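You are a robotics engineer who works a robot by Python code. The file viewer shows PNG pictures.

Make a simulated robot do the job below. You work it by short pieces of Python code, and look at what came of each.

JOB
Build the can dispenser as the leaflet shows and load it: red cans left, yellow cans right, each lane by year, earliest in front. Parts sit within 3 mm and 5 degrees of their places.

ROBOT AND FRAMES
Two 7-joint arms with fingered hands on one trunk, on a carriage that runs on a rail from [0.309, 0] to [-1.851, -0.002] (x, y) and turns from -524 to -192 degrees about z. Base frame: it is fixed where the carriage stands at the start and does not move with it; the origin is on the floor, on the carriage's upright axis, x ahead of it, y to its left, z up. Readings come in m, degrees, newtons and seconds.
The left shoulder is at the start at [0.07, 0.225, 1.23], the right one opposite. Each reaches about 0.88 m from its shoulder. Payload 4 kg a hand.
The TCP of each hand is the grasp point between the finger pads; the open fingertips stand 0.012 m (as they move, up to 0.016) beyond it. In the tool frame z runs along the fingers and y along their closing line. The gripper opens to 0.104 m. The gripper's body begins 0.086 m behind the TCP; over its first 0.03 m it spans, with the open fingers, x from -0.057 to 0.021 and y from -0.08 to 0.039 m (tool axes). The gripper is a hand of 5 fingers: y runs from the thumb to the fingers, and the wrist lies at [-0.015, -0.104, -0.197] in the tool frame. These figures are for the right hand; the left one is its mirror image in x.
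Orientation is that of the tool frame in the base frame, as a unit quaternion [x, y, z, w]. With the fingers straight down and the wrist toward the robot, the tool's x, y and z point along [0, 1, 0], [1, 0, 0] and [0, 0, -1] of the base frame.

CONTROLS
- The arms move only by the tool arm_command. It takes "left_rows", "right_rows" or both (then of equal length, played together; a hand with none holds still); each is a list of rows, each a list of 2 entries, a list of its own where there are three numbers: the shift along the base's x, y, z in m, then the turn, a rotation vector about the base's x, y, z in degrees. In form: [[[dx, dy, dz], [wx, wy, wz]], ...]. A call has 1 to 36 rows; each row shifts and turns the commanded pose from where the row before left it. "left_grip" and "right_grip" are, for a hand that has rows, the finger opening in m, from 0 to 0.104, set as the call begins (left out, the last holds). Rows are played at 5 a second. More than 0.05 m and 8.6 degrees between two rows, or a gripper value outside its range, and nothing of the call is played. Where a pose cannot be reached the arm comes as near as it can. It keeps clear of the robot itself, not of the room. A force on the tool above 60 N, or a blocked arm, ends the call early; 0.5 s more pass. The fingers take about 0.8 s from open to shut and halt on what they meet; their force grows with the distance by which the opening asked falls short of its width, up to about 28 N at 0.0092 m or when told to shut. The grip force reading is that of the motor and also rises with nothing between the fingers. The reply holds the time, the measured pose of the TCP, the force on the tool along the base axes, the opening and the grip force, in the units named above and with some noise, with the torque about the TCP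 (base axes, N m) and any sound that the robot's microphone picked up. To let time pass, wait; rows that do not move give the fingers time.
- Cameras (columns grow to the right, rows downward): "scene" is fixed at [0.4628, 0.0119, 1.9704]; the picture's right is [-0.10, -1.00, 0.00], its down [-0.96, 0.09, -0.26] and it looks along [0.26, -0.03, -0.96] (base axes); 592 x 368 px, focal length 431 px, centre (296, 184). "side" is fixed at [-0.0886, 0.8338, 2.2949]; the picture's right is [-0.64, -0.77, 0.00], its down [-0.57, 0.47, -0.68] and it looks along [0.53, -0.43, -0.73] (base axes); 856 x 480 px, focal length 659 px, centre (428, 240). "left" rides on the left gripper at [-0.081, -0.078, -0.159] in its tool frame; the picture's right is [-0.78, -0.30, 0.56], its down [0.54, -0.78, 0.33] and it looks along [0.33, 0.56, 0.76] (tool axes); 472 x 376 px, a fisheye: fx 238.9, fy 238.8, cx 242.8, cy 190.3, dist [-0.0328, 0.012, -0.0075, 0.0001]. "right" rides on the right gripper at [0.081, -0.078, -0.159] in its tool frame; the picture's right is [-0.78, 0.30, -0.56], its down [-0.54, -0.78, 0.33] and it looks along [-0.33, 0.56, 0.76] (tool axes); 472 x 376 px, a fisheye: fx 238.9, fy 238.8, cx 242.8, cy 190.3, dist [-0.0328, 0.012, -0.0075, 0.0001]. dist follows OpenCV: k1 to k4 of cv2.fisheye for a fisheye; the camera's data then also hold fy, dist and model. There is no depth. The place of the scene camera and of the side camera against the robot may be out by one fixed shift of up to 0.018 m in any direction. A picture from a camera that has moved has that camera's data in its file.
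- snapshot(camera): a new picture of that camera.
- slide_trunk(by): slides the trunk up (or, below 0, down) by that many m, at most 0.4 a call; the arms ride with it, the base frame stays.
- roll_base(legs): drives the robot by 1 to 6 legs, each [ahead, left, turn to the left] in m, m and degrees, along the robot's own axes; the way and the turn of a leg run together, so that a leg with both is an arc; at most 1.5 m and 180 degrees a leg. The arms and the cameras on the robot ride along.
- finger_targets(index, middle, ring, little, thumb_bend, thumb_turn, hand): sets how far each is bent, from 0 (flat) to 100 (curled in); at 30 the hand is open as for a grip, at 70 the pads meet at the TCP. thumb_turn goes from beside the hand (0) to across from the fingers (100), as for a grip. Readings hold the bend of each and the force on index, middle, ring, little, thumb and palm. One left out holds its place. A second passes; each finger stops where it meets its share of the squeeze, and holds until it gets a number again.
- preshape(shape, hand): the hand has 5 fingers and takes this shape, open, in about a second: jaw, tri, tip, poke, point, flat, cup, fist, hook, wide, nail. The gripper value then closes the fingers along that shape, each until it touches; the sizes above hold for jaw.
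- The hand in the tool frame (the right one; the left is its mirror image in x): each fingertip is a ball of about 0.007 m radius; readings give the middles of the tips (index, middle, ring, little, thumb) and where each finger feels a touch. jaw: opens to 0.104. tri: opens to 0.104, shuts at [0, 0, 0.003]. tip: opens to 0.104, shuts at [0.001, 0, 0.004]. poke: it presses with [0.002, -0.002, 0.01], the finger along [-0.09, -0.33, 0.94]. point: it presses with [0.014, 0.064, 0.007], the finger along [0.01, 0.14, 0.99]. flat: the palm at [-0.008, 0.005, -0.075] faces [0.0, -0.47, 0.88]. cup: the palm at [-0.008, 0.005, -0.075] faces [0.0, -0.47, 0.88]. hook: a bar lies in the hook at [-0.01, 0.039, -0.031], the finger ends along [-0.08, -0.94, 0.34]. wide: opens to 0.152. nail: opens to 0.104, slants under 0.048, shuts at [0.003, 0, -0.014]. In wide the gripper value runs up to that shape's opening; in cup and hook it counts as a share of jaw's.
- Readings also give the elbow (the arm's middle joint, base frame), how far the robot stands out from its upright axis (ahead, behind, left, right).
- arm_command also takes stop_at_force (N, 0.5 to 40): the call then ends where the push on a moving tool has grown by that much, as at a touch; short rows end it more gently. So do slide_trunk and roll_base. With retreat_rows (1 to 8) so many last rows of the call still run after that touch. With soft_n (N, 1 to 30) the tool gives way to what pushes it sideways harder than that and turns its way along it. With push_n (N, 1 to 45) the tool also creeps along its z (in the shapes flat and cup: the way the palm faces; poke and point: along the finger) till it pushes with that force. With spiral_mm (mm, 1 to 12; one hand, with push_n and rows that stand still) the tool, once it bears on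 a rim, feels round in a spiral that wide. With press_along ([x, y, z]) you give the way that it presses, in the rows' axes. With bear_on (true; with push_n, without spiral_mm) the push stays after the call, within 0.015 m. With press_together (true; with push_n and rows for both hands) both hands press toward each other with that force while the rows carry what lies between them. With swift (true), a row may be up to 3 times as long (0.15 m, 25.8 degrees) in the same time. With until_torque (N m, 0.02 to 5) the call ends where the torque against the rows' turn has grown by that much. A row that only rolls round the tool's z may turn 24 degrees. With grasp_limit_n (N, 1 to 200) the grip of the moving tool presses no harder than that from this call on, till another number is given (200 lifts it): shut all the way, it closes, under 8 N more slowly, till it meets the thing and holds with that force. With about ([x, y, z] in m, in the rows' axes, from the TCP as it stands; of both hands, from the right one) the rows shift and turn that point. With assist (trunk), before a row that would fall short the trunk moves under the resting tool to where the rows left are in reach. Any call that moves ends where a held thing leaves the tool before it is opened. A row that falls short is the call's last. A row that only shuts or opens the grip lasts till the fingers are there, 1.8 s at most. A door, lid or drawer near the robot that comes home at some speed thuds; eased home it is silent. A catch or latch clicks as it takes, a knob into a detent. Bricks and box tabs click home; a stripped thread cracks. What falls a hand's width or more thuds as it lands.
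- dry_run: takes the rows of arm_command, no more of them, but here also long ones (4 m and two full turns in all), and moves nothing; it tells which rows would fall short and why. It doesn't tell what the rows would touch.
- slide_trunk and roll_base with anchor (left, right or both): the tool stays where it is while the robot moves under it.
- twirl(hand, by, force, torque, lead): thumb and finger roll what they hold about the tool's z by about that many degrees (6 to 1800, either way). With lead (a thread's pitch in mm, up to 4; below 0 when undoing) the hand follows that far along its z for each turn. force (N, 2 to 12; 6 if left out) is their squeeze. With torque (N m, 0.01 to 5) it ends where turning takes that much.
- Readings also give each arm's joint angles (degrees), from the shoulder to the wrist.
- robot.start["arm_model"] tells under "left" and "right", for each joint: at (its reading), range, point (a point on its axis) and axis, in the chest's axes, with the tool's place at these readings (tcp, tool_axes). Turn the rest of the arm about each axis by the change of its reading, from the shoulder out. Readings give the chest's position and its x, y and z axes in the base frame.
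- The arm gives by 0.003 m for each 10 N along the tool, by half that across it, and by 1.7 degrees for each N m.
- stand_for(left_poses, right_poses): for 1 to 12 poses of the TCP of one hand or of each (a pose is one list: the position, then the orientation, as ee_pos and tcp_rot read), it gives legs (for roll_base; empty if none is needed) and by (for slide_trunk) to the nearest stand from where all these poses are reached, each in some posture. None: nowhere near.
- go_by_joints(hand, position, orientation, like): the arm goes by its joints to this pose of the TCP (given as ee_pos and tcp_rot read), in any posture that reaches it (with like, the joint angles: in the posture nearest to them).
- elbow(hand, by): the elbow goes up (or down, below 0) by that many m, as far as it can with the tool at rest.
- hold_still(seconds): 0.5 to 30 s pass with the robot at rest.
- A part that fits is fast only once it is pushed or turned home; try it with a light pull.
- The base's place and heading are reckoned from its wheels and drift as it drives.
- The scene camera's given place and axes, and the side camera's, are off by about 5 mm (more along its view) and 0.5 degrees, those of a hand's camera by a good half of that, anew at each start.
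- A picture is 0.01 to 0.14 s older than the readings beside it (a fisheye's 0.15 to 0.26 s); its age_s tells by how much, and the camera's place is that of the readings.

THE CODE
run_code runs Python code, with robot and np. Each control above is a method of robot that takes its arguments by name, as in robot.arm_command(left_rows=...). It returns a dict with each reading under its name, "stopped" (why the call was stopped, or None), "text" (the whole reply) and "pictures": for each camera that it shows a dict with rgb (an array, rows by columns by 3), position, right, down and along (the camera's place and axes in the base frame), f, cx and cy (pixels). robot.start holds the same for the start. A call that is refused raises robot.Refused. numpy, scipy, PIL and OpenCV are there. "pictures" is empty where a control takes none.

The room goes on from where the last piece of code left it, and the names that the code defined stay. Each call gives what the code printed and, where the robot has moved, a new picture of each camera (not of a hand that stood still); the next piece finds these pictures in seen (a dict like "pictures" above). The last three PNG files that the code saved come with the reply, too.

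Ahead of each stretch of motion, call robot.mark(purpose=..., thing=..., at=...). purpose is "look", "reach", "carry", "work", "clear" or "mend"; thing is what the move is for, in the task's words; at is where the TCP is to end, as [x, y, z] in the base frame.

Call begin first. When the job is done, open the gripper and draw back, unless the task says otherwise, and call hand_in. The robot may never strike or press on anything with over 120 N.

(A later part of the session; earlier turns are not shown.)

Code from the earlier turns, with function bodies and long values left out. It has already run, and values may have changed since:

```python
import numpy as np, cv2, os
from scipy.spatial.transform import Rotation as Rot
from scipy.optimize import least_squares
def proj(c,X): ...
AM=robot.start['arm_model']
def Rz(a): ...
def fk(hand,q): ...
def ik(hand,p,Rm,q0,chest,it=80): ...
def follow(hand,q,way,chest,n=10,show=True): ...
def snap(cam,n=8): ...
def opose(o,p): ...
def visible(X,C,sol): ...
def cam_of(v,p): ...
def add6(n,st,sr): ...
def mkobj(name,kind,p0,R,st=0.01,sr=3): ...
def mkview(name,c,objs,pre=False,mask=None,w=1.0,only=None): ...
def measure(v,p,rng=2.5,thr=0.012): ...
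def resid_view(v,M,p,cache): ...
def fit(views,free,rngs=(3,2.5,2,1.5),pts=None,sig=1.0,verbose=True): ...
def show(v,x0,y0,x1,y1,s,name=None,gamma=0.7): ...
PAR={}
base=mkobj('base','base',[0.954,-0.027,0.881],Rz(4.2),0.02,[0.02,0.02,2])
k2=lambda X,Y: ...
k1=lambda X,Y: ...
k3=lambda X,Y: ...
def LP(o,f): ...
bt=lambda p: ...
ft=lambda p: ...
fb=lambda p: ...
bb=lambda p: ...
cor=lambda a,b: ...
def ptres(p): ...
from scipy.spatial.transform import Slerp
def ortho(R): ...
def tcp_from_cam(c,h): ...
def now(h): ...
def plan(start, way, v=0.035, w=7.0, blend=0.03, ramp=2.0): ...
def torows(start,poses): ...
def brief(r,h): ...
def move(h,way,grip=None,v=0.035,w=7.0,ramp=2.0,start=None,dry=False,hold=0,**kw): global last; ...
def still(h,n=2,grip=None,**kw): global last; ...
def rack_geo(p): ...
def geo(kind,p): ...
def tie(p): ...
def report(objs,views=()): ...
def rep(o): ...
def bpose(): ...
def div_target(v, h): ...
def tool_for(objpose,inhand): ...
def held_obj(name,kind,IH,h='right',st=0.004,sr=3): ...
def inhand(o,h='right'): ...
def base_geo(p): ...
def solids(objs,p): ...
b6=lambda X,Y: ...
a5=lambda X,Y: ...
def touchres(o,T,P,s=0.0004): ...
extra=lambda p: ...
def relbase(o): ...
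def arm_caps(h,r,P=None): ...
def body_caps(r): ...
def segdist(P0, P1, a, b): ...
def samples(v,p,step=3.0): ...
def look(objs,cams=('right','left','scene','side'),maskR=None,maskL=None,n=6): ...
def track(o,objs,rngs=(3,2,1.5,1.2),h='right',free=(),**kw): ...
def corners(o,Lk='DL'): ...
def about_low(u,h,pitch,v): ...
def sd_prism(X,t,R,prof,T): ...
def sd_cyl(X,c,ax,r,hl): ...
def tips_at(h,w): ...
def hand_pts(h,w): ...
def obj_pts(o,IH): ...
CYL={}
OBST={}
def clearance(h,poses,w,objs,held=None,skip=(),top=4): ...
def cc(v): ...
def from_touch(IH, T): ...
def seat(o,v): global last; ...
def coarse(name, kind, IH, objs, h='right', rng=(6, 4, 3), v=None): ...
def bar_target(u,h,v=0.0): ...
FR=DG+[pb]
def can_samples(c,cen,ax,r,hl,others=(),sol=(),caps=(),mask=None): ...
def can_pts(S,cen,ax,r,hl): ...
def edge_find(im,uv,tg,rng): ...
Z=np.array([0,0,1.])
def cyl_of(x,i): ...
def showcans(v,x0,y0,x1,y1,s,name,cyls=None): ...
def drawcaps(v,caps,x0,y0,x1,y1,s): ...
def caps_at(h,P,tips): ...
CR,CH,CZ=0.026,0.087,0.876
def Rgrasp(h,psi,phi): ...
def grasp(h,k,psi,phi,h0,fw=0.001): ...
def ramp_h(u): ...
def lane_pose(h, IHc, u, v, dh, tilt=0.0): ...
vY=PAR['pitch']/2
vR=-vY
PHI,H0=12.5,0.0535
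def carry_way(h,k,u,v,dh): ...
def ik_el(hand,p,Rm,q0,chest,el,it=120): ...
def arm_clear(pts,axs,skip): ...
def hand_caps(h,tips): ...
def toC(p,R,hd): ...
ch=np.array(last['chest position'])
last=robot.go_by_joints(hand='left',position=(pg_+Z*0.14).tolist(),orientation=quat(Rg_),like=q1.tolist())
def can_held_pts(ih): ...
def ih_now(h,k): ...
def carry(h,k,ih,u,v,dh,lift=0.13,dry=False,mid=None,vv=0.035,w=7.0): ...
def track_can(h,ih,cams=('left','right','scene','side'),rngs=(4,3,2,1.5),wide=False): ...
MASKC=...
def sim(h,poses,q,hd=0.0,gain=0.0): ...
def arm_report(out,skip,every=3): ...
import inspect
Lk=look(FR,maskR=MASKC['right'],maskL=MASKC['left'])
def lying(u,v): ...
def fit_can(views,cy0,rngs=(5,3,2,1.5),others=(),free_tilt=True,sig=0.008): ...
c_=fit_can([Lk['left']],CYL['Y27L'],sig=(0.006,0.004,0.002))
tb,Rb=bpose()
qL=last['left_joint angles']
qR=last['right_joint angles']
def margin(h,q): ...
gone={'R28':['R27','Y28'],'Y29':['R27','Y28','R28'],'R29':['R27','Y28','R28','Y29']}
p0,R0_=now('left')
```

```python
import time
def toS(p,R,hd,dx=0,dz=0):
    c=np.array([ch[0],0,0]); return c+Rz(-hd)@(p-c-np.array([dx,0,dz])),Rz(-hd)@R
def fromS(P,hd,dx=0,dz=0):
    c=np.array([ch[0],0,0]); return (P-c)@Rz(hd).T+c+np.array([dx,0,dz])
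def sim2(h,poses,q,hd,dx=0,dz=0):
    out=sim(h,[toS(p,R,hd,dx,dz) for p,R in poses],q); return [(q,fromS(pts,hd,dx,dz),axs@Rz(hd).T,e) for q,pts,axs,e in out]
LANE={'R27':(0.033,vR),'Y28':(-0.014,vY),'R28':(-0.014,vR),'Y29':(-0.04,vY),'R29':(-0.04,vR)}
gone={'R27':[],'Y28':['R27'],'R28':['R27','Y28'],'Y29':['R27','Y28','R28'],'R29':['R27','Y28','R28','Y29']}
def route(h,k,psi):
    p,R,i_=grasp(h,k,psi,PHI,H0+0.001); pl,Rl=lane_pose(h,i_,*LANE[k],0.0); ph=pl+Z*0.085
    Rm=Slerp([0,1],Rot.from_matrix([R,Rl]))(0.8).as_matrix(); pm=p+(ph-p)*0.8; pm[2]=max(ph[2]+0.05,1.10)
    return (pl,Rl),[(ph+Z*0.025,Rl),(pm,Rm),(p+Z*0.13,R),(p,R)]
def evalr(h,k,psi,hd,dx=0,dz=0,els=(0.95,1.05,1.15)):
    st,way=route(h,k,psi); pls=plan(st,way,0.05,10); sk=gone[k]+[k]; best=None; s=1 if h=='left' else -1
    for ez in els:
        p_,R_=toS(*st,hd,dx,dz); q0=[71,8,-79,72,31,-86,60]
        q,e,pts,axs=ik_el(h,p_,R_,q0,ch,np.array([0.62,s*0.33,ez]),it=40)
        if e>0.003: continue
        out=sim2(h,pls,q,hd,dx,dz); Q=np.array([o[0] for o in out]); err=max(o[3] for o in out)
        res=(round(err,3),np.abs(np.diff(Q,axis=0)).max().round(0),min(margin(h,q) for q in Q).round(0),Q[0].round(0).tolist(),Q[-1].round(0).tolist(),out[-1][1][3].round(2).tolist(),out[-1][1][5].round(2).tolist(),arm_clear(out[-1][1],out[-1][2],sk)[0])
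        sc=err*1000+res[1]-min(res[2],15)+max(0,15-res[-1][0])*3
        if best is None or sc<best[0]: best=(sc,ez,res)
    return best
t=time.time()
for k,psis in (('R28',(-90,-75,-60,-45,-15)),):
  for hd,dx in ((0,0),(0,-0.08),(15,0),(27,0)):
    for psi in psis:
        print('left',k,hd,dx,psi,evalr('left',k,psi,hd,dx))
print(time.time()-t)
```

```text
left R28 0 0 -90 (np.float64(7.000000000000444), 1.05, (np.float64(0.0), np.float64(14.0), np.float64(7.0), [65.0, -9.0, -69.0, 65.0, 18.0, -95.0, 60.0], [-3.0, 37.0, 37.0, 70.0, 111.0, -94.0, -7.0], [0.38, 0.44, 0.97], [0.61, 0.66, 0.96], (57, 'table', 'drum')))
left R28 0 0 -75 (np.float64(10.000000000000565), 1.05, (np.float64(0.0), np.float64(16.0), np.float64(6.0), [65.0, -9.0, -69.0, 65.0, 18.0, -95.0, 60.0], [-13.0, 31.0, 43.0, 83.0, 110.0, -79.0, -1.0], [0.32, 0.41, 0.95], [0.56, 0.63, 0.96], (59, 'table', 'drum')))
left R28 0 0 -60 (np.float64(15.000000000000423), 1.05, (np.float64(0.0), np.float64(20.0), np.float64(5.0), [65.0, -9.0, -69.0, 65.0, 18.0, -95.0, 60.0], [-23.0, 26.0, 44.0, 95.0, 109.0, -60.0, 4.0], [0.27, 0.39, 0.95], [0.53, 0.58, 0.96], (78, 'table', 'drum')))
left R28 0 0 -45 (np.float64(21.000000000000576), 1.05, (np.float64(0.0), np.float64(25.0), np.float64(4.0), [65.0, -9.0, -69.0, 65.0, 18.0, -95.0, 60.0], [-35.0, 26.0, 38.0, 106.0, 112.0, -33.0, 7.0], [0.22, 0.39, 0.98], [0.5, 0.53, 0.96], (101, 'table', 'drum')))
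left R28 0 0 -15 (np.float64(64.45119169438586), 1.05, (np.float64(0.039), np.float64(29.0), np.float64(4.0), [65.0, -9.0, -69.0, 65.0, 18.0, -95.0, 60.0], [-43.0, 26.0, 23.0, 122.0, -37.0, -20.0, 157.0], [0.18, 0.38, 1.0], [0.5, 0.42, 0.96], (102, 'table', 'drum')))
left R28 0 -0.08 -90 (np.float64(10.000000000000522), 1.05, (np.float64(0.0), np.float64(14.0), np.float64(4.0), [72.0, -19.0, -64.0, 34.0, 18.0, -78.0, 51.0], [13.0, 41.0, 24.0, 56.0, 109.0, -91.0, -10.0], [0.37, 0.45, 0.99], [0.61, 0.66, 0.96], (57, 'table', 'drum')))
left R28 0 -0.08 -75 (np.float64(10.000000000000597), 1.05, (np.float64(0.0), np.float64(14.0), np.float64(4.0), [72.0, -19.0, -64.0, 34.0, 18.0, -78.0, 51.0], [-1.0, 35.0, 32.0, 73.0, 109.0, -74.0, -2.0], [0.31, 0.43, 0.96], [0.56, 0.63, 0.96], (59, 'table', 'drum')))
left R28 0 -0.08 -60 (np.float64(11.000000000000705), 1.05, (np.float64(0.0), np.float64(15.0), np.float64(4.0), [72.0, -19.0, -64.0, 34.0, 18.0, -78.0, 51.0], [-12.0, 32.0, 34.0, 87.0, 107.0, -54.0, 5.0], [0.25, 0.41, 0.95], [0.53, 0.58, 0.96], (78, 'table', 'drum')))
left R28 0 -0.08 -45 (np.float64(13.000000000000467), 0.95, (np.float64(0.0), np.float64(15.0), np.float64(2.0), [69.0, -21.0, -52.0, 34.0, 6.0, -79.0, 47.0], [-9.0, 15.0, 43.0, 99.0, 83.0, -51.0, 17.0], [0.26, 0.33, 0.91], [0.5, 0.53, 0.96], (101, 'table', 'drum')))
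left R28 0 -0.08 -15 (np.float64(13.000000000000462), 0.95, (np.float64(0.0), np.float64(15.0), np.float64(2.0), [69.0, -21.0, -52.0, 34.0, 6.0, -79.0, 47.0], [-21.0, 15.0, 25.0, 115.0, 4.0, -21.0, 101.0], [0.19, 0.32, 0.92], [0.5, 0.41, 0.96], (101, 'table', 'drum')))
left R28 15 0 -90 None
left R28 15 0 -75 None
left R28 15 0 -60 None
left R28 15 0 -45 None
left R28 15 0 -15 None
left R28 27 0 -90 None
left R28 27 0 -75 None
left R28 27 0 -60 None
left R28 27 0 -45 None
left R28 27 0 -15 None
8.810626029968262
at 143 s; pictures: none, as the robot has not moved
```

```python
def evalr(h,k,psi,hd,dx=0,dz=0,els=(1.0,1.08,1.16)):
    st,way=route(h,k,psi); pls=plan(st,way,0.05,10); sk=gone[k]+[k]; best=None; s=1 if h=='left' else -1
    for ez in els:
        p_,R_=toS(*st,hd,dx,dz); q0=[71,8,-79,72,31,-86,60]
        q,e,pts,axs=ik_el(h,p_,R_,q0,ch,np.array([0.62,s*0.36,ez]),it=40)
        if e>0.003: continue
        out=sim2(h,pls,q,hd,dx,dz); Q=np.array([o[0] for o in out]); err=max(o[3] for o in out)
        res=(float(round(err,3)),int(np.abs(np.diff(Q,axis=0)).max()),int(min(margin(h,q) for q in Q)),Q[0].astype(int).tolist(),Q[-1].astype(int).tolist(),out[-1][1][3].round(2).tolist(),out[-1][1][5].round(2).tolist(),arm_clear(out[-1][1],out[-1][2],sk)[0])
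        sc=err*1000+res[1]-min(res[2],15)+max(0,15-res[-1][0])*3
        if best is None or sc<best[0]: best=(round(sc),ez,res)
    return best
for k,psis in (('R27',(38.5,)),('Y28',(58,)),('R28',(0,12,22,100,115)),('Y29',(40,55)),('R29',(55,75))):
  for psi in psis:
    p,R,i_=grasp('right',k,psi,PHI,H0+0.001); sk=gone[k]+[k]
    print(k,psi,[c for c in clearance('right',[(p+Z*z,R) for z in (0,0.04,0.08)],0.074,FR,skip=sk,top=3) if c[1]!='table'][0])
    for hd,dx in ((27,0),(38,0),(38,-0.06),(50,-0.06)):
        print('   ',hd,dx,evalr('right',k,psi,hd,dx))
```

```text
R27 38.5 (11.0, 'Y29', 'wrist', 0)
    27 0 (17, 1.08, (0.0, 16, 2, [30, 40, -23, 106, 15, -98, 39], [31, -6, -64, 75, -54, -91, 167], [0.6, -0.03, 0.95], [0.6, 0.29, 0.96], (14, 'R29', 'forearm')))
    38 0 (23, 1.0, (0.0, 24, 1, [17, 14, 19, 114, -11, -101, 3], [8, -17, -27, 85, -85, -68, 156], [0.48, -0.01, 0.92], [0.6, 0.29, 0.96], (27, 'table', 'drum')))
    38 -0.06 (17, 1.0, (0.0, 19, 2, [25, 14, 21, 102, -12, -95, 0], [14, -16, -20, 80, -83, -62, 155], [0.45, 0.01, 0.92], [0.6, 0.29, 0.96], (27, 'table', 'drum')))
    50 -0.06 (216, 1.16, (0.187, 31, 2, [-35, 138, -27, 108, 45, -27, 121], [-52, 123, 39, 119, 41, -70, 168], [0.78, -0.14, 1.34], [0.74, 0.15, 1.21], (187, 'Y28', 'drum')))
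Y28 58 (10.3, 'R29', 'thumb1', 0)
    27 0 (11, 1.08, (0.0, 14, 3, [47, 38, -51, 108, 21, -105, 61], [24, 30, -75, 117, -48, -84, 167], [0.65, -0.25, 0.96], [0.59, 0.07, 0.96], (34, 'table', 'drum')))
    38 0 (47, 1.16, (0.028, 20, 1, [71, 63, -83, 117, 40, -94, 84], [15, 38, -68, 123, -51, -89, 170], [0.68, -0.24, 0.97], [0.59, 0.07, 0.96], (34, 'table', 'drum')))
    38 -0.06 (11, 1.16, (0.0, 13, 2, [63, 61, -72, 106, 38, -90, 73], [12, 39, -55, 118, -47, -78, 169], [0.62, -0.25, 0.97], [0.59, 0.07, 0.96], (34, 'table', 'drum')))
    50 -0.06 (71, 1.08, (0.042, 31, 2, [17, 14, 23, 115, -17, -104, 7], [-22, -12, 6, 125, -49, -26, 121], [0.33, -0.13, 0.92], [0.59, 0.07, 0.96], (40, 'table', 'drum')))
R28 0 (15.9, 'Y29', 'index0', 0)
    27 0 (231, 1.16, (0.153, 79, 1, [70, 63, -82, 116, 38, -87, 74], [29, -19, -63, 72, -64, -111, 154], [0.55, 0.02, 0.96], [0.53, 0.34, 1.01], (75, 'table', 'forearm')))
    38 0 (157, 1.0, (0.124, 34, 1, [11, 14, 18, 124, -10, -106, 6], [29, -21, -49, 68, -73, -112, 150], [0.54, 0.08, 0.97], [0.53, 0.39, 1.02], (82, 'R29', 'forearm')))
    38 -0.06 (132, 1.0, (0.113, 20, 1, [19, 13, 21, 112, -11, -100, 1], [36, -21, -46, 60, -67, -113, 156], [0.51, 0.1, 0.99], [0.52, 0.41, 1.03], (113, 'R29', 'forearm')))
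    50 -0.06 None
R28 12 (8.1, 'Y29', 'ring0', 0)
    27 0 (165, 1.08, (0.112, 54, 1, [27, 44, -24, 117, 17, -103, 45], [36, -21, -72, 63, -50, -111, 166], [0.57, 0.04, 0.99], [0.52, 0.36, 1.0], (76, 'R29', 'forearm')))
    38 0 (127, 1.0, (0.091, 38, 2, [11, 14, 18, 124, -10, -106, 6], [31, -20, -53, 65, -66, -109, 157], [0.55, 0.08, 0.97], [0.52, 0.4, 1.01], (82, 'R29', 'forearm')))
    38 -0.06 (124, 1.0, (0.106, 20, 2, [19, 13, 21, 112, -11, -100, 1], [30, -20, -44, 68, -72, -104, 147], [0.49, 0.08, 0.97], [0.51, 0.39, 1.03], (123, 'R29', 'forearm')))
    50 -0.06 None
R28 22 (3.5, 'Y29', 'ring0', 0)
    27 0 (146, 1.08, (0.096, 51, 1, [27, 44, -24, 117, 17, -103, 45], [43, -19, -82, 65, -36, -113, 169], [0.6, 0.05, 1.01], [0.51, 0.36, 1.0], (65, 'R29', 'forearm')))
    38 0 (110, 1.0, (0.072, 39, 1, [11, 14, 18, 124, -10, -106, 6], [31, -21, -55, 66, -64, -107, 156], [0.55, 0.08, 0.97], [0.51, 0.4, 1.01], (85, 'table', 'forearm')))
    38 -0.06 (78, 1.0, (0.059, 21, 2, [19, 13, 21, 112, -11, -100, 1], [35, -20, -50, 59, -62, -101, 161], [0.51, 0.09, 0.99], [0.5, 0.41, 1.0], (117, 'R29', 'forearm')))
    50 -0.06 None
R28 100 (-29.2, 'Y29', 'palm', 0)
    27 0 (105, 1.08, (0.0, 17, 2, [27, 44, -24, 117, 17, -103, 45], [21, -7, -47, 79, -24, -23, 117], [0.56, -0.05, 0.93], [0.64, 0.26, 0.96], (-15, 'R29', 'drum')))
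    38 0 (172, 1.16, (0.0, 11, 1, [98, 81, -115, 124, 41, -80, 83], [45, 16, -80, 89, -33, -46, 170], [0.73, -0.05, 1.0], [0.64, 0.26, 0.96], (-39, 'R29', 'forearm')))
    38 -0.06 (94, 1.0, (0.0, 26, 1, [19, 13, 21, 112, -11, -100, 1], [14, -14, -14, 83, 11, -22, 60], [0.46, -0.0, 0.92], [0.64, 0.26, 0.96], (-8, 'R29', 'forearm')))
    50 -0.06 None
R28 115 (-49.4, 'R29', 'drum', 0)
    27 0 (182, 1.16, (0.0, 8, 18, [70, 64, -82, 117, 39, -87, 74], [37, 3, -63, 75, 0, -13, 116], [0.66, -0.07, 0.97], [0.7, 0.24, 0.96], (-48, 'R29', 'forearm')))
    38 0 (189, 1.16, (0.0, 11, 5, [98, 81, -115, 124, 41, -80, 83], [46, 20, -76, 86, -31, -23, 166], [0.75, -0.07, 1.01], [0.7, 0.24, 0.96], (-46, 'R29', 'forearm')))
    38 -0.06 (182, 1.16, (0.0, 8, 22, [54, 78, -65, 112, 40, -80, 69], [35, 15, -52, 78, 13, -11, 105], [0.64, -0.07, 0.97], [0.7, 0.24, 0.96], (-48, 'R29', 'forearm')))
    50 -0.06 None
Y29 40 (45.3, 'R29', 'little0', 0)
    27 0 (101, 1.08, (0.036, 66, 1, [48, 39, -52, 114, 22, -109, 64], [21, -18, -69, 72, -67, -97, 166], [0.52, -0.0, 0.94], [0.48, 0.32, 0.96], (87, 'table', 'forearm')))
    38 0 (129, 1.08, (0.06, 70, 1, [28, 47, -29, 122, 17, -113, 60], [18, -11, -61, 81, -70, -100, 163], [0.53, 0.0, 0.92], [0.48, 0.32, 0.96], (65, 'table', 'forearm')))
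    38 -0.06 (89, 1.16, (0.037, 53, 1, [65, 63, -74, 112, 39, -93, 77], [28, -3, -65, 81, -56, -102, 167], [0.55, 0.0, 0.94], [0.48, 0.32, 0.96], (64, 'table', 'forearm')))
    50 -0.06 (19, 1.0, (0.0, 20, 1, [16, 11, 23, 120, -19, -106, 5], [3, -16, -27, 91, -89, -76, 157], [0.41, 0.01, 0.91], [0.48, 0.32, 0.96], (126, 'table', 'drum')))
Y29 55 (29.1, 'R29', 'palm', 0)
    27 0 (35, 1.0, (0.0, 36, 1, [36, 30, -36, 113, 8, -112, 50], [32, -5, -83, 86, -48, -95, 168], [0.61, -0.04, 0.95], [0.5, 0.26, 0.96], (33, 'table', 'forearm')))
    38 0 (75, 1.16, (0.014, 62, 1, [73, 63, -86, 122, 40, -97, 88], [13, -3, -59, 93, -67, -84, 158], [0.55, -0.05, 0.9], [0.5, 0.26, 0.96], (49, 'table', 'forearm')))
    38 -0.06 (21, 1.08, (0.0, 22, 1, [27, 40, -20, 112, 12, -107, 47], [35, 8, -76, 92, -44, -96, 170], [0.61, -0.04, 0.96], [0.5, 0.26, 0.96], (38, 'table', 'forearm')))
    50 -0.06 (19, 1.0, (0.0, 20, 1, [15, 11, 23, 120, -19, -106, 6], [-4, -15, -21, 101, -84, -54, 148], [0.38, -0.03, 0.91], [0.5, 0.26, 0.96], (111, 'table', 'drum')))
R29 55 (92.1, 'base', 'ring0', 0)
    27 0 (73, 1.08, (0.025, 49, 1, [25, 46, -25, 122, 18, -105, 49], [11, 14, -73, 114, -63, -89, 159], [0.57, -0.2, 0.91], [0.49, 0.11, 0.96], (31, 'table', 'forearm')))
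    38 0 (100, 1.0, (0.068, 33, 1, [8, 15, 16, 129, -9, -109, 8], [-29, -11, -31, 119, -91, -44, 151], [0.33, -0.16, 0.94], [0.49, 0.11, 0.96], (115, 'table', 'drum')))
    38 -0.06 (75, 1.0, (0.044, 32, 1, [16, 13, 20, 118, -11, -103, 2], [-26, -19, -18, 118, -82, -31, 140], [0.27, -0.11, 0.94], [0.49, 0.11, 0.96], (118, 'table', 'drum')))
    50 -0.06 None
R29 75 (85.6, 'base', 'little0', 0)
    27 0 (61, 1.16, (0.036, 26, 1, [72, 65, -85, 122, 39, -89, 78], [31, 30, -91, 121, -48, -81, 170], [0.68, -0.24, 0.97], [0.54, 0.05, 0.96], (46, 'table', 'forearm')))
    38 0 (123, 1.16, (0.088, 37, 2, [110, 81, -129, 129, 41, -82, 86], [17, 38, -78, 126, -55, -82, 169], [0.69, -0.23, 0.97], [0.54, 0.05, 0.96], (42, 'table', 'forearm')))
    38 -0.06 (72, 1.16, (0.049, 25, 2, [64, 80, -77, 118, 41, -81, 74], [15, 42, -67, 124, -50, -71, 169], [0.63, -0.26, 0.98], [0.54, 0.05, 0.96], (56, 'table', 'forearm')))
    50 -0.06 None
at 143 s; pictures: none, as the robot has not moved
```

```python
rng=np.random.default_rng(0)
def rotmix(Ra,Rb_,s,extra=np.zeros(3)): return Rot.from_rotvec(np.radians(extra)).as_matrix()@Slerp([0,1],Rot.from_matrix([Ra,Rb_]))(s).as_matrix()
def armscore(h,out,sk):
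    Q=np.array([o[0] for o in out]); err=max(o[3] for o in out)
    ac=min(min(arm_clear(o[1],o[2],sk)[0][0], min([round(float(sd_cyl(o[1][3][None],*c)[0]-0.068)*1e3) for n,c in CYL.items() if n not in sk]+[round(float(sd_prism(o[1][3][None],*OBST['table'])[0]-0.068)*1e3)])) for o in out[::2]+out[-1:])
    return err,np.abs(np.diff(Q,axis=0)).max(),min(margin(h,q) for q in Q),ac,Q
res=[]; t=time.time(); p0,R0_=now('left')
for it in range(70):
    psi=rng.choice([-75,-85,-95]); p,R,i_=grasp('left','R28',psi,PHI,H0+0.001)
    f=rng.uniform(0.25,0.7); pm=p0+(p-p0)*f+rng.normal(0,0.03,3); pm[2]=rng.uniform(1.08,1.16); s=rng.uniform(0.5,1.0); ex=rng.normal(0,12,3)
    way=[(p0+[-0.02,0.01,0.05],rotmix(R0_,R,0.08)),(pm,rotmix(R0_,R,s,ex)),(p+Z*0.14,R),(p,R)]
    pls=plan((p0,R0_),way,0.045,8); out=sim('left',pls,qL); err,st,mg,ac,Q=armscore('left',out,['R28'])
    res.append((err*1000+st-min(mg,15)+max(0,30-ac)+len(pls)*0.5,psi,pm,s,ex,err,st,mg,ac,Q[-1],out[-1][1][3],way,len(pls)))
res.sort(key=lambda x:x[0])
for r_ in res[:8]: print(round(r_[0]),r_[1],r_[2].round(2),round(r_[3],2),r_[4].round(0),'err %.3f step %.0f marg %.0f ac %d'%r_[5:9],r_[9].round(0),r_[10].round(2),r_[12],clearance('left',plan((p0,R0_),r_[11][:-1]),0.07,FR,skip=['R28'],top=1))
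print(time.time()-t)
```

```text
7 -95 [0.89 0.24 1.12] 0.69 [-47.   6.   7.] err 0.000 step 9 marg 19 ac 60 [ -6.  48.  22.  65. 127. -89. -14.] [0.37 0.48 1.01] 26 [(47.6, 'leaflet', 'ring1', 7)]
7 -95 [0.86 0.28 1.12] 0.96 [-2.  7. -0.] err 0.000 step 10 marg 19 ac 59 [ -8.  51.  18.  65. 133. -87. -17.] [0.36 0.49 1.02] 23 [(52.4, 'leaflet', 'ring1', 6)]
7 -95 [0.86 0.22 1.12] 0.95 [-10.  -3. -11.] err 0.000 step 10 marg 19 ac 59 [ -8.  52.  17.  65. 133. -86. -17.] [0.36 0.5  1.03] 24 [(55.9, 'leaflet', 'little1', 6)]
8 -95 [0.94 0.16 1.11] 0.98 [ 10.   1. -17.] err 0.000 step 10 marg 19 ac 60 [ -7.  50.  19.  65. 131. -88. -16.] [0.37 0.49 1.02] 25 [(16.2, 'leaflet', 'little1', 12)]
9 -95 [0.79 0.27 1.11] 0.71 [-29.   6.  -4.] err 0.000 step 13 marg 18 ac 59 [ -8.  53.  16.  65. 135. -85. -18.] [0.36 0.5  1.03] 22 [(61.8, 'p2', 'thumb2', 0)]
9 -95 [0.93 0.13 1.08] 0.93 [-5. -9.  3.] err 0.000 step 11 marg 19 ac 57 [ -9.  53.  15.  65. 136. -85. -18.] [0.36 0.5  1.03] 26 [(16.3, 'leaflet', 'little1', 13)]
10 -95 [0.93 0.16 1.15] 0.53 [-15.   5.   5.] err 0.000 step 13 marg 19 ac 60 [ -7.  50.  20.  65. 129. -88. -15.] [0.37 0.49 1.02] 23 [(48.4, 'leaflet', 'ring1', 7)]
11 -95 [0.89 0.19 1.15] 0.8 [ 11.  -8. -15.] err 0.000 step 15 marg 19 ac 59 [ -9.  54.  14.  65. 138. -84. -19.] [0.36 0.5  1.04] 22 [(61.3, 'leaflet', 'little1', 5)]
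27.148120403289795
at 143 s; pictures: none, as the robot has not moved
```

```python
PSI28=-92
p,R,i_=grasp('left','R28',PSI28,PHI,H0+0.001); p0,R0_=now('left')
wayL=[(p0+[-0.02,0.01,0.05],rotmix(R0_,R,0.08)),(np.array([0.85,0.23,1.125]),rotmix(R0_,R,0.93,[-8,0,-5])),(p+Z*0.14,R)]
pls=plan((p0,R0_),wayL+[(p,R)],0.04,7.5); out=sim('left',pls,qL); print(armscore('left',out,['R28'])[:4],len(pls)); arm_report(out,['R28'],4)
print(clearance('left',plan((p0,R0_),wayL),0.074,FR,skip=['R28'],top=3))
move('left',wayL,v=0.04,w=7.5,dry=True)
# right arm
pr,Rr=now('right'); HD=27
def rot_pose(p,R,hd):
    c=np.array([ch[0],0,0]); return c+Rz(hd)@(p-c),Rz(hd)@R
print('turn',clearance('right',[rot_pose(pr,Rr,a) for a in np.arange(0,30,3)],0.022,FR,top=3))
st=rot_pose(pr,Rr,HD); p,R,i_=grasp('right','R27',38.5,PHI,H0+0.001)
wayR=[(p+Z*0.14,R),(p,R)]; pls=plan(st,wayR,0.03,7); print(clearance('right',pls,0.074,FR,skip=['R27'],top=4))
out=sim('right',pls,qR,hd=HD); arm_report(out,['R27'],2)
```

```text
(np.float64(4.600779694250852e-16), np.float64(9.80073879232964), np.float64(18.829096848326117), 58) 26
0 [ 80.   9. -73.  77.  38. -95.  56.] err 0.000 elbow [0.71 0.26 1.18] (149, 'R29') (173, 'R29', 'forearm')
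4 [ 74.  27. -57.  96.  50. -90.  60.] err 0.000 elbow [0.68 0.36 1.15] (123, 'Y29') (147, 'Y29', 'forearm')
8 [ 55.  46. -37. 106.  72. -68.  55.] err 0.000 elbow [0.58 0.46 1.1 ] (118, 'Y29') (137, 'Y29', 'forearm')
12 [ 29.  55. -16. 102. 109. -52.  33.] err 0.000 elbow [0.49 0.5  1.06] (169, 'table') (134, 'Y29', 'forearm')
16 [  0.  59.  11.  98. 131. -60.  15.] err 0.000 elbow [0.39 0.52 1.06] (234, 'table') (159, 'Y29', 'drum')
20 [-17.  57.  33.  85. 135. -78.   3.] err 0.000 elbow [0.34 0.51 1.06] (280, 'table') (164, 'table', 'drum')
24 [-11.  50.  22.  69. 132. -83. -14.] err 0.000 elbow [0.35 0.49 1.02] (250, 'table') (63, 'table', 'drum')
25 [-10.  50.  21.  68. 131. -84. -15.] err 0.000 elbow [0.35 0.49 1.02] (247, 'table') (58, 'table', 'drum')
[(59.7, 'leaflet', 'ring1', 6), (62.6, 'p2', 'thumb2', 0), (65.5, 'p1', 'thumb2', 0)]
22 every row is in reach
left fingertips at the last pose, as now bent (base frame): [[0.752, 0.457, 1.077], [0.752, 0.461, 1.061], [0.753, 0.468, 1.045], [0.755, 0.483, 1.033], [0.674, 0.462, 1.072]]
turn [(75.7, 'p3', 'palm', 6), (79.7, 'pb', 'palm', 5), (80.0, 'p2', 'palm', 9)]
[(7.5, 'table', 'little2', 17), (11.0, 'Y29', 'wrist', 17), (11.2, 'R29', 'wrist', 16), (35.9, 'Y28', 'palm', 15)]
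0 [ 62.  56. -74. 126.  -7. -94. 170.] err 0.000 elbow [ 0.75 -0.33  1.14] (193, 'table') (182, 'Y28', 'drum')
2 [  62.   47.  -76.  124.  -10. -101.  169.] err 0.000 elbow [ 0.77 -0.28  1.12] (174, 'table') (154, 'Y28', 'drum')
4 [  62.   36.  -78.  120.  -13. -108.  169.] err 0.000 elbow [ 0.78 -0.22  1.1 ] (157, 'table') (131, 'Y28', 'drum')
6 [  63.   26.  -81.  114.  -16. -112.  169.] err 0.000 elbow [ 0.78 -0.16  1.09] (144, 'table') (114, 'R29', 'drum')
8 [  57.   14.  -76.  107.  -25. -113.  163.] err 0.000 elbow [ 0.75 -0.1   1.05] (106, 'table') (99, 'R29', 'drum')
10 [  56.    5.  -77.   98.  -27. -113.  163.] err 0.000 elbow [ 0.73 -0.05  1.05] (100, 'table') (84, 'R29', 'forearm')
12 [  55.   -1.  -79.   89.  -29. -111.  166.] err 0.000 elbow [ 0.7  -0.02  1.04] (92, 'table') (61, 'R29', 'forearm')
14 [  47.   -2.  -78.   83.  -36. -105.  170.] err 0.000 elbow [ 0.68 -0.03  1.  ] (57, 'table') (20, 'R29', 'forearm')
16 [ 37.  -5. -72.  76. -47. -96. 170.] err 0.000 elbow [ 0.63 -0.03  0.97] (20, 'table') (7, 'R29', 'forearm')
17 [ 35.  -5. -70.  75. -49. -95. 170.] err 0.000 elbow [ 0.62 -0.03  0.96] (15, 'table') (9, 'R29', 'forearm')
at 143 s; pictures: scene, side
```

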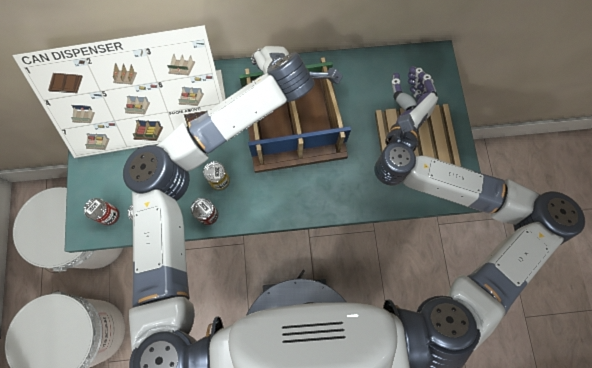

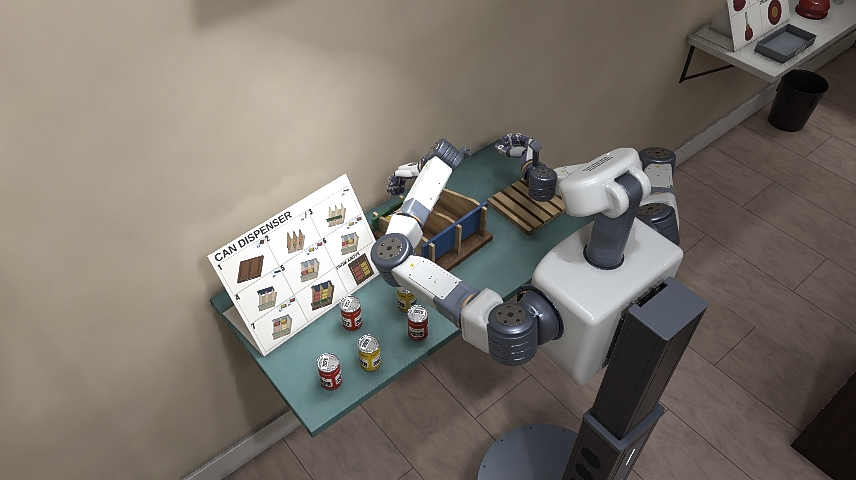

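```python
robot.mark(purpose='reach',thing='red 2028 can',at=wayL[-1][0].round(4).tolist())
r=move('left',wayL,grip=0.074,v=0.04,w=7.5,hold=1)
print([l for l in r['text'].split('\n') if 'base' in l or 'chest' in l or 'stands' in l or 'head' in l])
```

```text
left stop: None | t 148.1 F [0.3, 0.1, -0.3] M [0.0, -0.04, 0.0] w 0.0758 gf 0.0 ff [0.0, 0.0, 0.0, 0.1, 0.0, 0.1] q [-17.6, 55.7, 37.2, 84.1, 133.6, -81.8, 4.6]
    ["left joints allow a turn about the tool's z of: [70.0, -140.0]"]
   tcp [0.7116 0.4647 1.0712] rot vs down (zyx) [ -1.97   0.27 -77.52]
['robot x, y, heading: [0.3078, -0.0009, -0.2]', 'stands out: [0.627, 2.377, 0.723, 0.57]', 'chest position: [0.3046, 0.0013, 1.2318]', 'chest axes: [[1.0, -0.0036, 0.0001], [0.0036, 1.0, 0.0001], [-0.0001, -0.0001, 1.0]]']
at 148 s; pictures: scene, left, side
```

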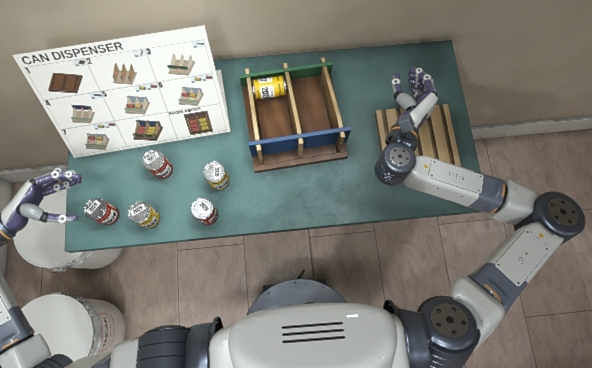

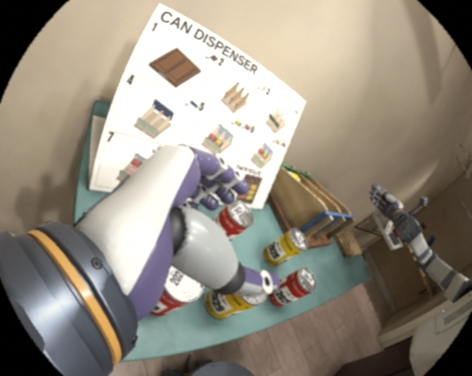

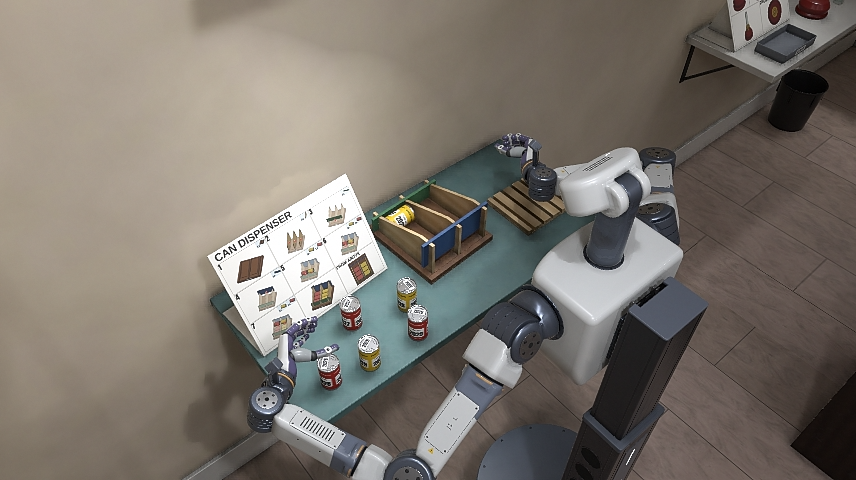

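```python
Lk=look(FR,maskR=MASKC['right'],maskL=MASKC['left'])
fit([Lk['left']],[Lk['left']['name']],rngs=(3,2,1.5))
n=Lk['left']['name']; print([round(PAR[n+'.'+k]*1e3,1) for k in 'xyz'],[round(PAR[n+'.r'+k],2) for k in 'xyz'])
V=[Lk[k] for k in ('left','scene','side')]
for k in list(CYL):
    if k=='Y27L':
        c_=fit_can([Lk['scene'],Lk['side']],CYL[k],rngs=(2.5,2,1.5),sig=0.005); print(k,(Rb.T@(c_[0]-tb)*1e3).round(1))
    else:
        c_=fit_can(V,CYL[k],rngs=(2.5,2,1.5),free_tilt=False,sig=(0.005,0.005,0.0005)); print(k,c_[0].round(4))
showcans(Lk['left'],130,160,350,340,5,'a.png')
showcans(Lk['scene'],70,50,370,240,4,'b.png')
showcans(Lk['side'],290,170,500,400,5,'c.png')
```

```text
left51 327 med|r| 0.46; 
[np.float64(0.2), np.float64(0.1), np.float64(0.0)] [np.float64(-0.01), np.float64(-0.03), np.float64(0.05)]
n [23, 64, 64] res 0.32 moved [ 0.2 -0.5  0.1] [-0.  0.]
R27 [0.8225 0.3251 0.9196]
n [22, 64, 48] res 0.25 moved [0.2 0.1 0.1] [-0.  0.]
R28 [0.713  0.4655 0.9196]
n [32, 64, 64] res 0.31 moved [-0.1 -0.1  0.1] [-0. -0.]
Y29 [0.6936 0.3608 0.9196]
n [43, 64, 64] res 0.37 moved [-0.   0.3 -0.2] [ 0. -0.]
Y28 [0.7769 0.1773 0.9193]
n [52, 64, 64] res 0.33 moved [-0.4 -0.   0.2] [-0.  0.]
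R29 [0.6882 0.2113 0.9197]
n [49, 37] res 0.17 moved [0.  2.5 0.7] [-1.5 -2.7]
Y27L [75.2 53.4 31.9]
at 148 s; pictures: a.png, b.png, c.png
```

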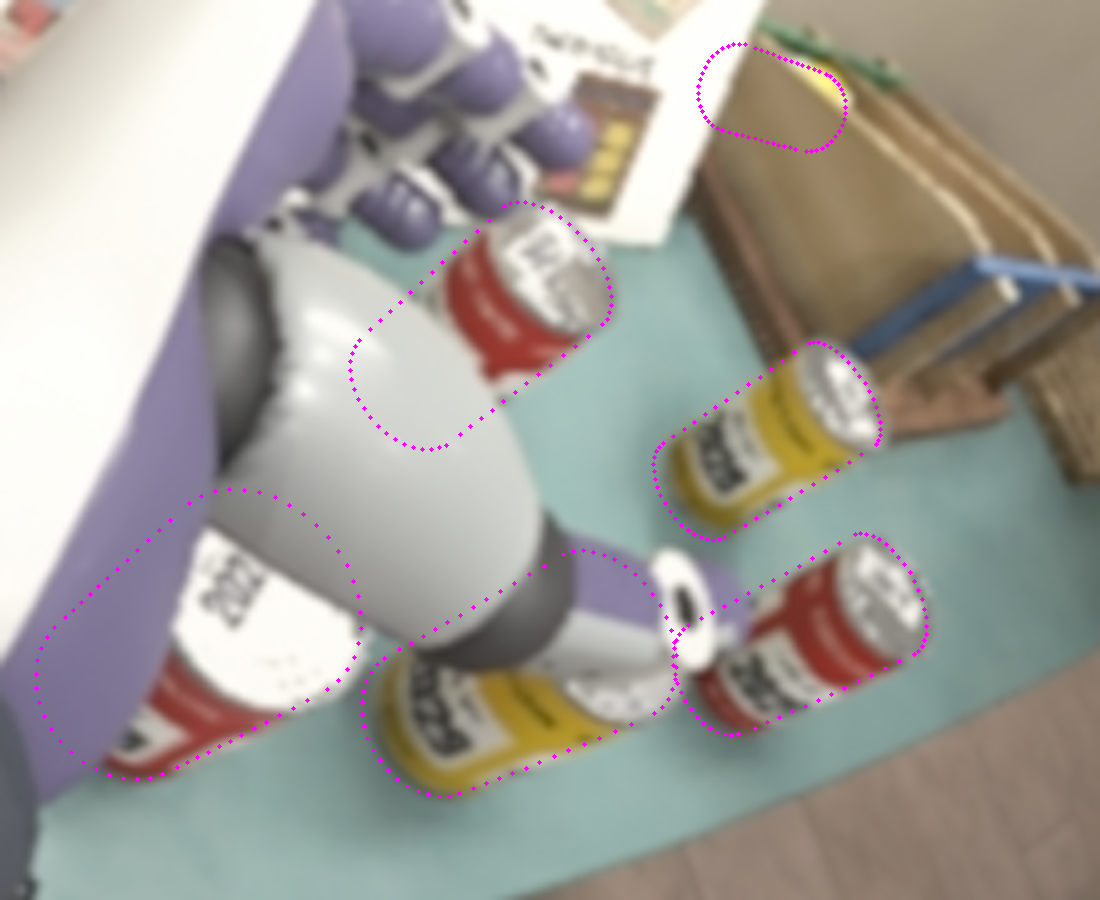

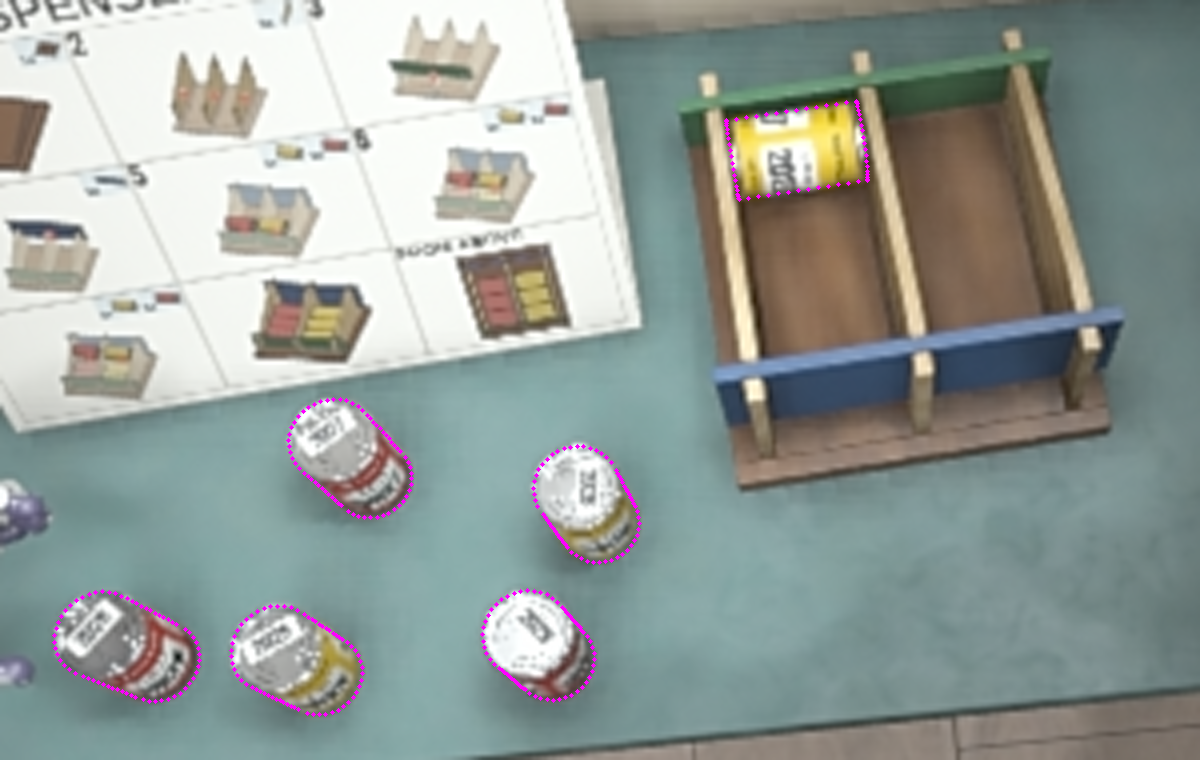

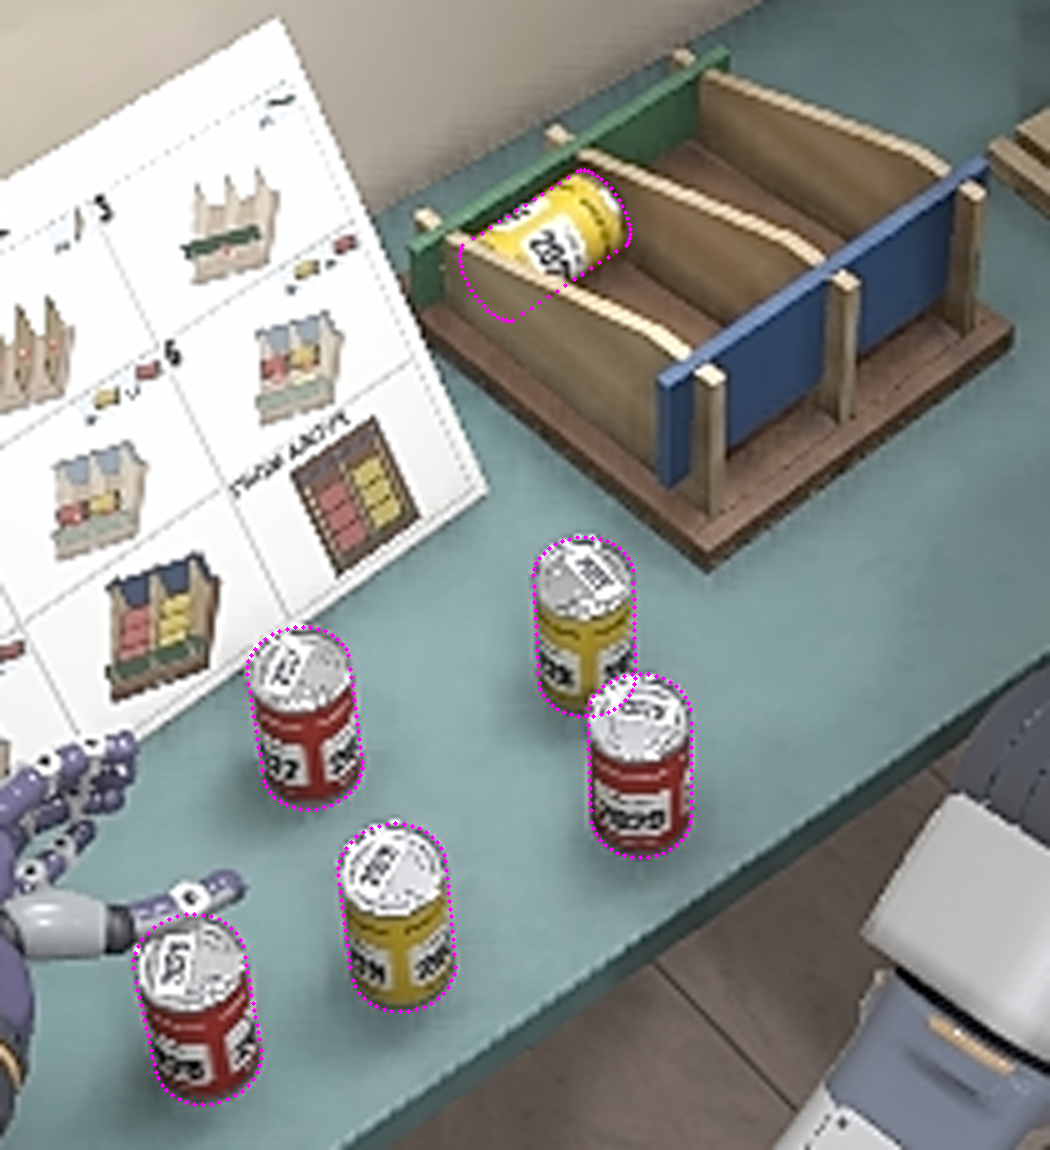

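```python
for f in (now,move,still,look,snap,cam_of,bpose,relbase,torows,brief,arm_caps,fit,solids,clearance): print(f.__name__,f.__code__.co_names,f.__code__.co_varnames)
print([k for k in PAR if not k.startswith(('left','right'))]); print([k for k in PAR if k.startswith(('left','right')) and not any(c.isdigit() for c in k)])
print(base.keys() if hasattr(base,'keys') else base)
pr,Rr=now('right')
robot.mark(purpose='reach',thing='red 2027 can',at=rot_pose(pr,Rr,27)[0].round(4).tolist())
r=robot.roll_base(legs=[[0,0,27]])
print(r['text'])
```

```text
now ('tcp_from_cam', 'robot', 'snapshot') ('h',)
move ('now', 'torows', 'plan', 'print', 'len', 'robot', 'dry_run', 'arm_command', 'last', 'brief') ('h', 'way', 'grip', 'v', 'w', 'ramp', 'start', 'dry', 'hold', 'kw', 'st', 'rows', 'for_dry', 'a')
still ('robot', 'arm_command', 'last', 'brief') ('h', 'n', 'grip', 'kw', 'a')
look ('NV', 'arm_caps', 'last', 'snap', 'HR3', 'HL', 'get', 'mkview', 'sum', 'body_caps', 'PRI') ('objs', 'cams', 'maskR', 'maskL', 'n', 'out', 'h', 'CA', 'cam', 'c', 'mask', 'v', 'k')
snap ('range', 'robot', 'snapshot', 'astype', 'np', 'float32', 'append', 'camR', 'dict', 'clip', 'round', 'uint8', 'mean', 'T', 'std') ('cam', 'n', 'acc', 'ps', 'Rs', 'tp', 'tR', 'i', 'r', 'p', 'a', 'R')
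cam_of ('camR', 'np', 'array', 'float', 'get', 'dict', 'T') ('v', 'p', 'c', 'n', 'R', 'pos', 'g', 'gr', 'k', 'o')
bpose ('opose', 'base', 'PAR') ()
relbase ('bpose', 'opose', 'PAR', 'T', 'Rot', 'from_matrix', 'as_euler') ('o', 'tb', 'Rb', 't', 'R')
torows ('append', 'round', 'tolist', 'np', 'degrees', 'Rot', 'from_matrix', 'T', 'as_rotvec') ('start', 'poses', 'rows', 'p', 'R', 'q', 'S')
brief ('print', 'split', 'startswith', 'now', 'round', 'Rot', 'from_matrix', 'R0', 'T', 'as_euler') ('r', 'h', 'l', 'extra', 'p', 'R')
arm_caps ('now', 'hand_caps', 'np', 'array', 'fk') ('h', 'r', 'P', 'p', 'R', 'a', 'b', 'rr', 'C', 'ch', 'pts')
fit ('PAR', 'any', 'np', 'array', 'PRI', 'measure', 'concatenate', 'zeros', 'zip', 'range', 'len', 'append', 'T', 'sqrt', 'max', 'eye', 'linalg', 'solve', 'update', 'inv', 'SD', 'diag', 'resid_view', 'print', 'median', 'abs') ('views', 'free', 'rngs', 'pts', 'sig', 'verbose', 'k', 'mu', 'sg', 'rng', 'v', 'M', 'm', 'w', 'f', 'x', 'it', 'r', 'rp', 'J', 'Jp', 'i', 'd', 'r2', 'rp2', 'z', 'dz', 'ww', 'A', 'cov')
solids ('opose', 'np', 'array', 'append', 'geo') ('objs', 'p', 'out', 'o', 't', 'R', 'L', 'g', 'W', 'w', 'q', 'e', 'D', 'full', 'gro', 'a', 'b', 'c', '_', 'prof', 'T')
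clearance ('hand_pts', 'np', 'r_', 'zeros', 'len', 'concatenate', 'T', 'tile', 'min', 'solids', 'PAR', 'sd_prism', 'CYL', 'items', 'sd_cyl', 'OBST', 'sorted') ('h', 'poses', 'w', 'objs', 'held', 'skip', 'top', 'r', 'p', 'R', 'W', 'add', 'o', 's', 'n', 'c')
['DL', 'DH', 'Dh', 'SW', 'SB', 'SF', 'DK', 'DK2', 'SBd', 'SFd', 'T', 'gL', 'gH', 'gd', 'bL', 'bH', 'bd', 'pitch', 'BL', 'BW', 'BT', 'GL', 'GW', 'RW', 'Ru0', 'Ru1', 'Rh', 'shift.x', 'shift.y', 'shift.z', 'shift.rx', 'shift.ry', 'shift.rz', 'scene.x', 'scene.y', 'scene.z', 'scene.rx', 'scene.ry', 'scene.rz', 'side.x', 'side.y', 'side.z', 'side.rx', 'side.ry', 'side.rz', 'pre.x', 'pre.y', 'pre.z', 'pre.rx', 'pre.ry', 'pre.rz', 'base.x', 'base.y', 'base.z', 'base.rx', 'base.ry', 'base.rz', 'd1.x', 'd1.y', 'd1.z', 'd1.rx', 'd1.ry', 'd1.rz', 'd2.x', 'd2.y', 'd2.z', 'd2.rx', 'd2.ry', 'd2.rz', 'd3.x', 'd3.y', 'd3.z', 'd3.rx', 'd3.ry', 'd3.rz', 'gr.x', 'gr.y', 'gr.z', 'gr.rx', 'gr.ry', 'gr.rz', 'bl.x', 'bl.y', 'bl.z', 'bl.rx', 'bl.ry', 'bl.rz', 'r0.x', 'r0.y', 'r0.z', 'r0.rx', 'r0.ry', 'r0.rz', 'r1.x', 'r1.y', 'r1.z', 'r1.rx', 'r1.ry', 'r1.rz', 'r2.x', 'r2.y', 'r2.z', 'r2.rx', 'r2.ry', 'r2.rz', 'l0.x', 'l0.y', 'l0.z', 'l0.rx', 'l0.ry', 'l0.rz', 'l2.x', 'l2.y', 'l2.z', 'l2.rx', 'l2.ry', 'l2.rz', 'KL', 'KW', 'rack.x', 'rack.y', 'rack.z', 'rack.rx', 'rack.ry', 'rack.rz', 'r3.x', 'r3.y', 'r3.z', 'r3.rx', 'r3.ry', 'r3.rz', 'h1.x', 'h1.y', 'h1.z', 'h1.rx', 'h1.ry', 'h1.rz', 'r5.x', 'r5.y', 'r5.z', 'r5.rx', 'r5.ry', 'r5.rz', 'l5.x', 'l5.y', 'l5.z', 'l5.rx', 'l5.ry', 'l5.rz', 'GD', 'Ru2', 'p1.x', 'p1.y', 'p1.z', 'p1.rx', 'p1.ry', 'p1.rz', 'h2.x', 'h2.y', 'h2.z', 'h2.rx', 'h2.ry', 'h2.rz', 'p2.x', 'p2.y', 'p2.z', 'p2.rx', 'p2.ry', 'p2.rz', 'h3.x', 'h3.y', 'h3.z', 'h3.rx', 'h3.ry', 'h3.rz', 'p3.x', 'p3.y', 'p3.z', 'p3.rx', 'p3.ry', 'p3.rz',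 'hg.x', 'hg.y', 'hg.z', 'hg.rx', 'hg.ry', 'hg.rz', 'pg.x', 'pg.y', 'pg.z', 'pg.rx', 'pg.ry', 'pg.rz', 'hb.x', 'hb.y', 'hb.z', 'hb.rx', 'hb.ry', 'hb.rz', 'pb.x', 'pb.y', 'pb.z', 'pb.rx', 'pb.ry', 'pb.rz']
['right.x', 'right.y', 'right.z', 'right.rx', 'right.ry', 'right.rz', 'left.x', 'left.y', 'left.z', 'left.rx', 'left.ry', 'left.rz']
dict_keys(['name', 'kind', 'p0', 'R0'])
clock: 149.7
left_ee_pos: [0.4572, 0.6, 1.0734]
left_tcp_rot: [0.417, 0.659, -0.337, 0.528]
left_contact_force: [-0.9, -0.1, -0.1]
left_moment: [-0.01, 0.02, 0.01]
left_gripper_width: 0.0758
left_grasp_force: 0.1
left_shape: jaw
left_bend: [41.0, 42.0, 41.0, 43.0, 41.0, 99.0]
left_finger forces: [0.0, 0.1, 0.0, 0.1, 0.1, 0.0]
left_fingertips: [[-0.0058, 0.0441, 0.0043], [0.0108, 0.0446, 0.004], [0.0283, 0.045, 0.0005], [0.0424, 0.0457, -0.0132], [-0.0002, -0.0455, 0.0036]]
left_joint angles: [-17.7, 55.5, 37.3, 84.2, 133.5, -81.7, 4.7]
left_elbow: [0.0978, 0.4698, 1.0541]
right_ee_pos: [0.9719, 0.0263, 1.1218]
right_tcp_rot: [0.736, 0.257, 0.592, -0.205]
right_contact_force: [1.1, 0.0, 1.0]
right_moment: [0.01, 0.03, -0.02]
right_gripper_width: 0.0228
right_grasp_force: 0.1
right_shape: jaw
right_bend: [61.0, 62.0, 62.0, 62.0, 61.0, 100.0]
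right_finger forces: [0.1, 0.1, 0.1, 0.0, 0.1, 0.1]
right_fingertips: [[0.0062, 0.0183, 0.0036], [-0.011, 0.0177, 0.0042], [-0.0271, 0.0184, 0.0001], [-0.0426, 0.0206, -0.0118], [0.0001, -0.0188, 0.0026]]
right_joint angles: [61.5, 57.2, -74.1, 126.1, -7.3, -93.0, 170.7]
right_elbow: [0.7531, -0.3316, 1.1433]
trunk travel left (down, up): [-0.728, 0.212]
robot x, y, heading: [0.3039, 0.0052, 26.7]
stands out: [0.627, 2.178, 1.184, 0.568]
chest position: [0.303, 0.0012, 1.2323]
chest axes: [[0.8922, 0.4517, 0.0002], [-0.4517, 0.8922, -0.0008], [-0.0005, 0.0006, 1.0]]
at 150 s; pictures: scene, right, left, side
```

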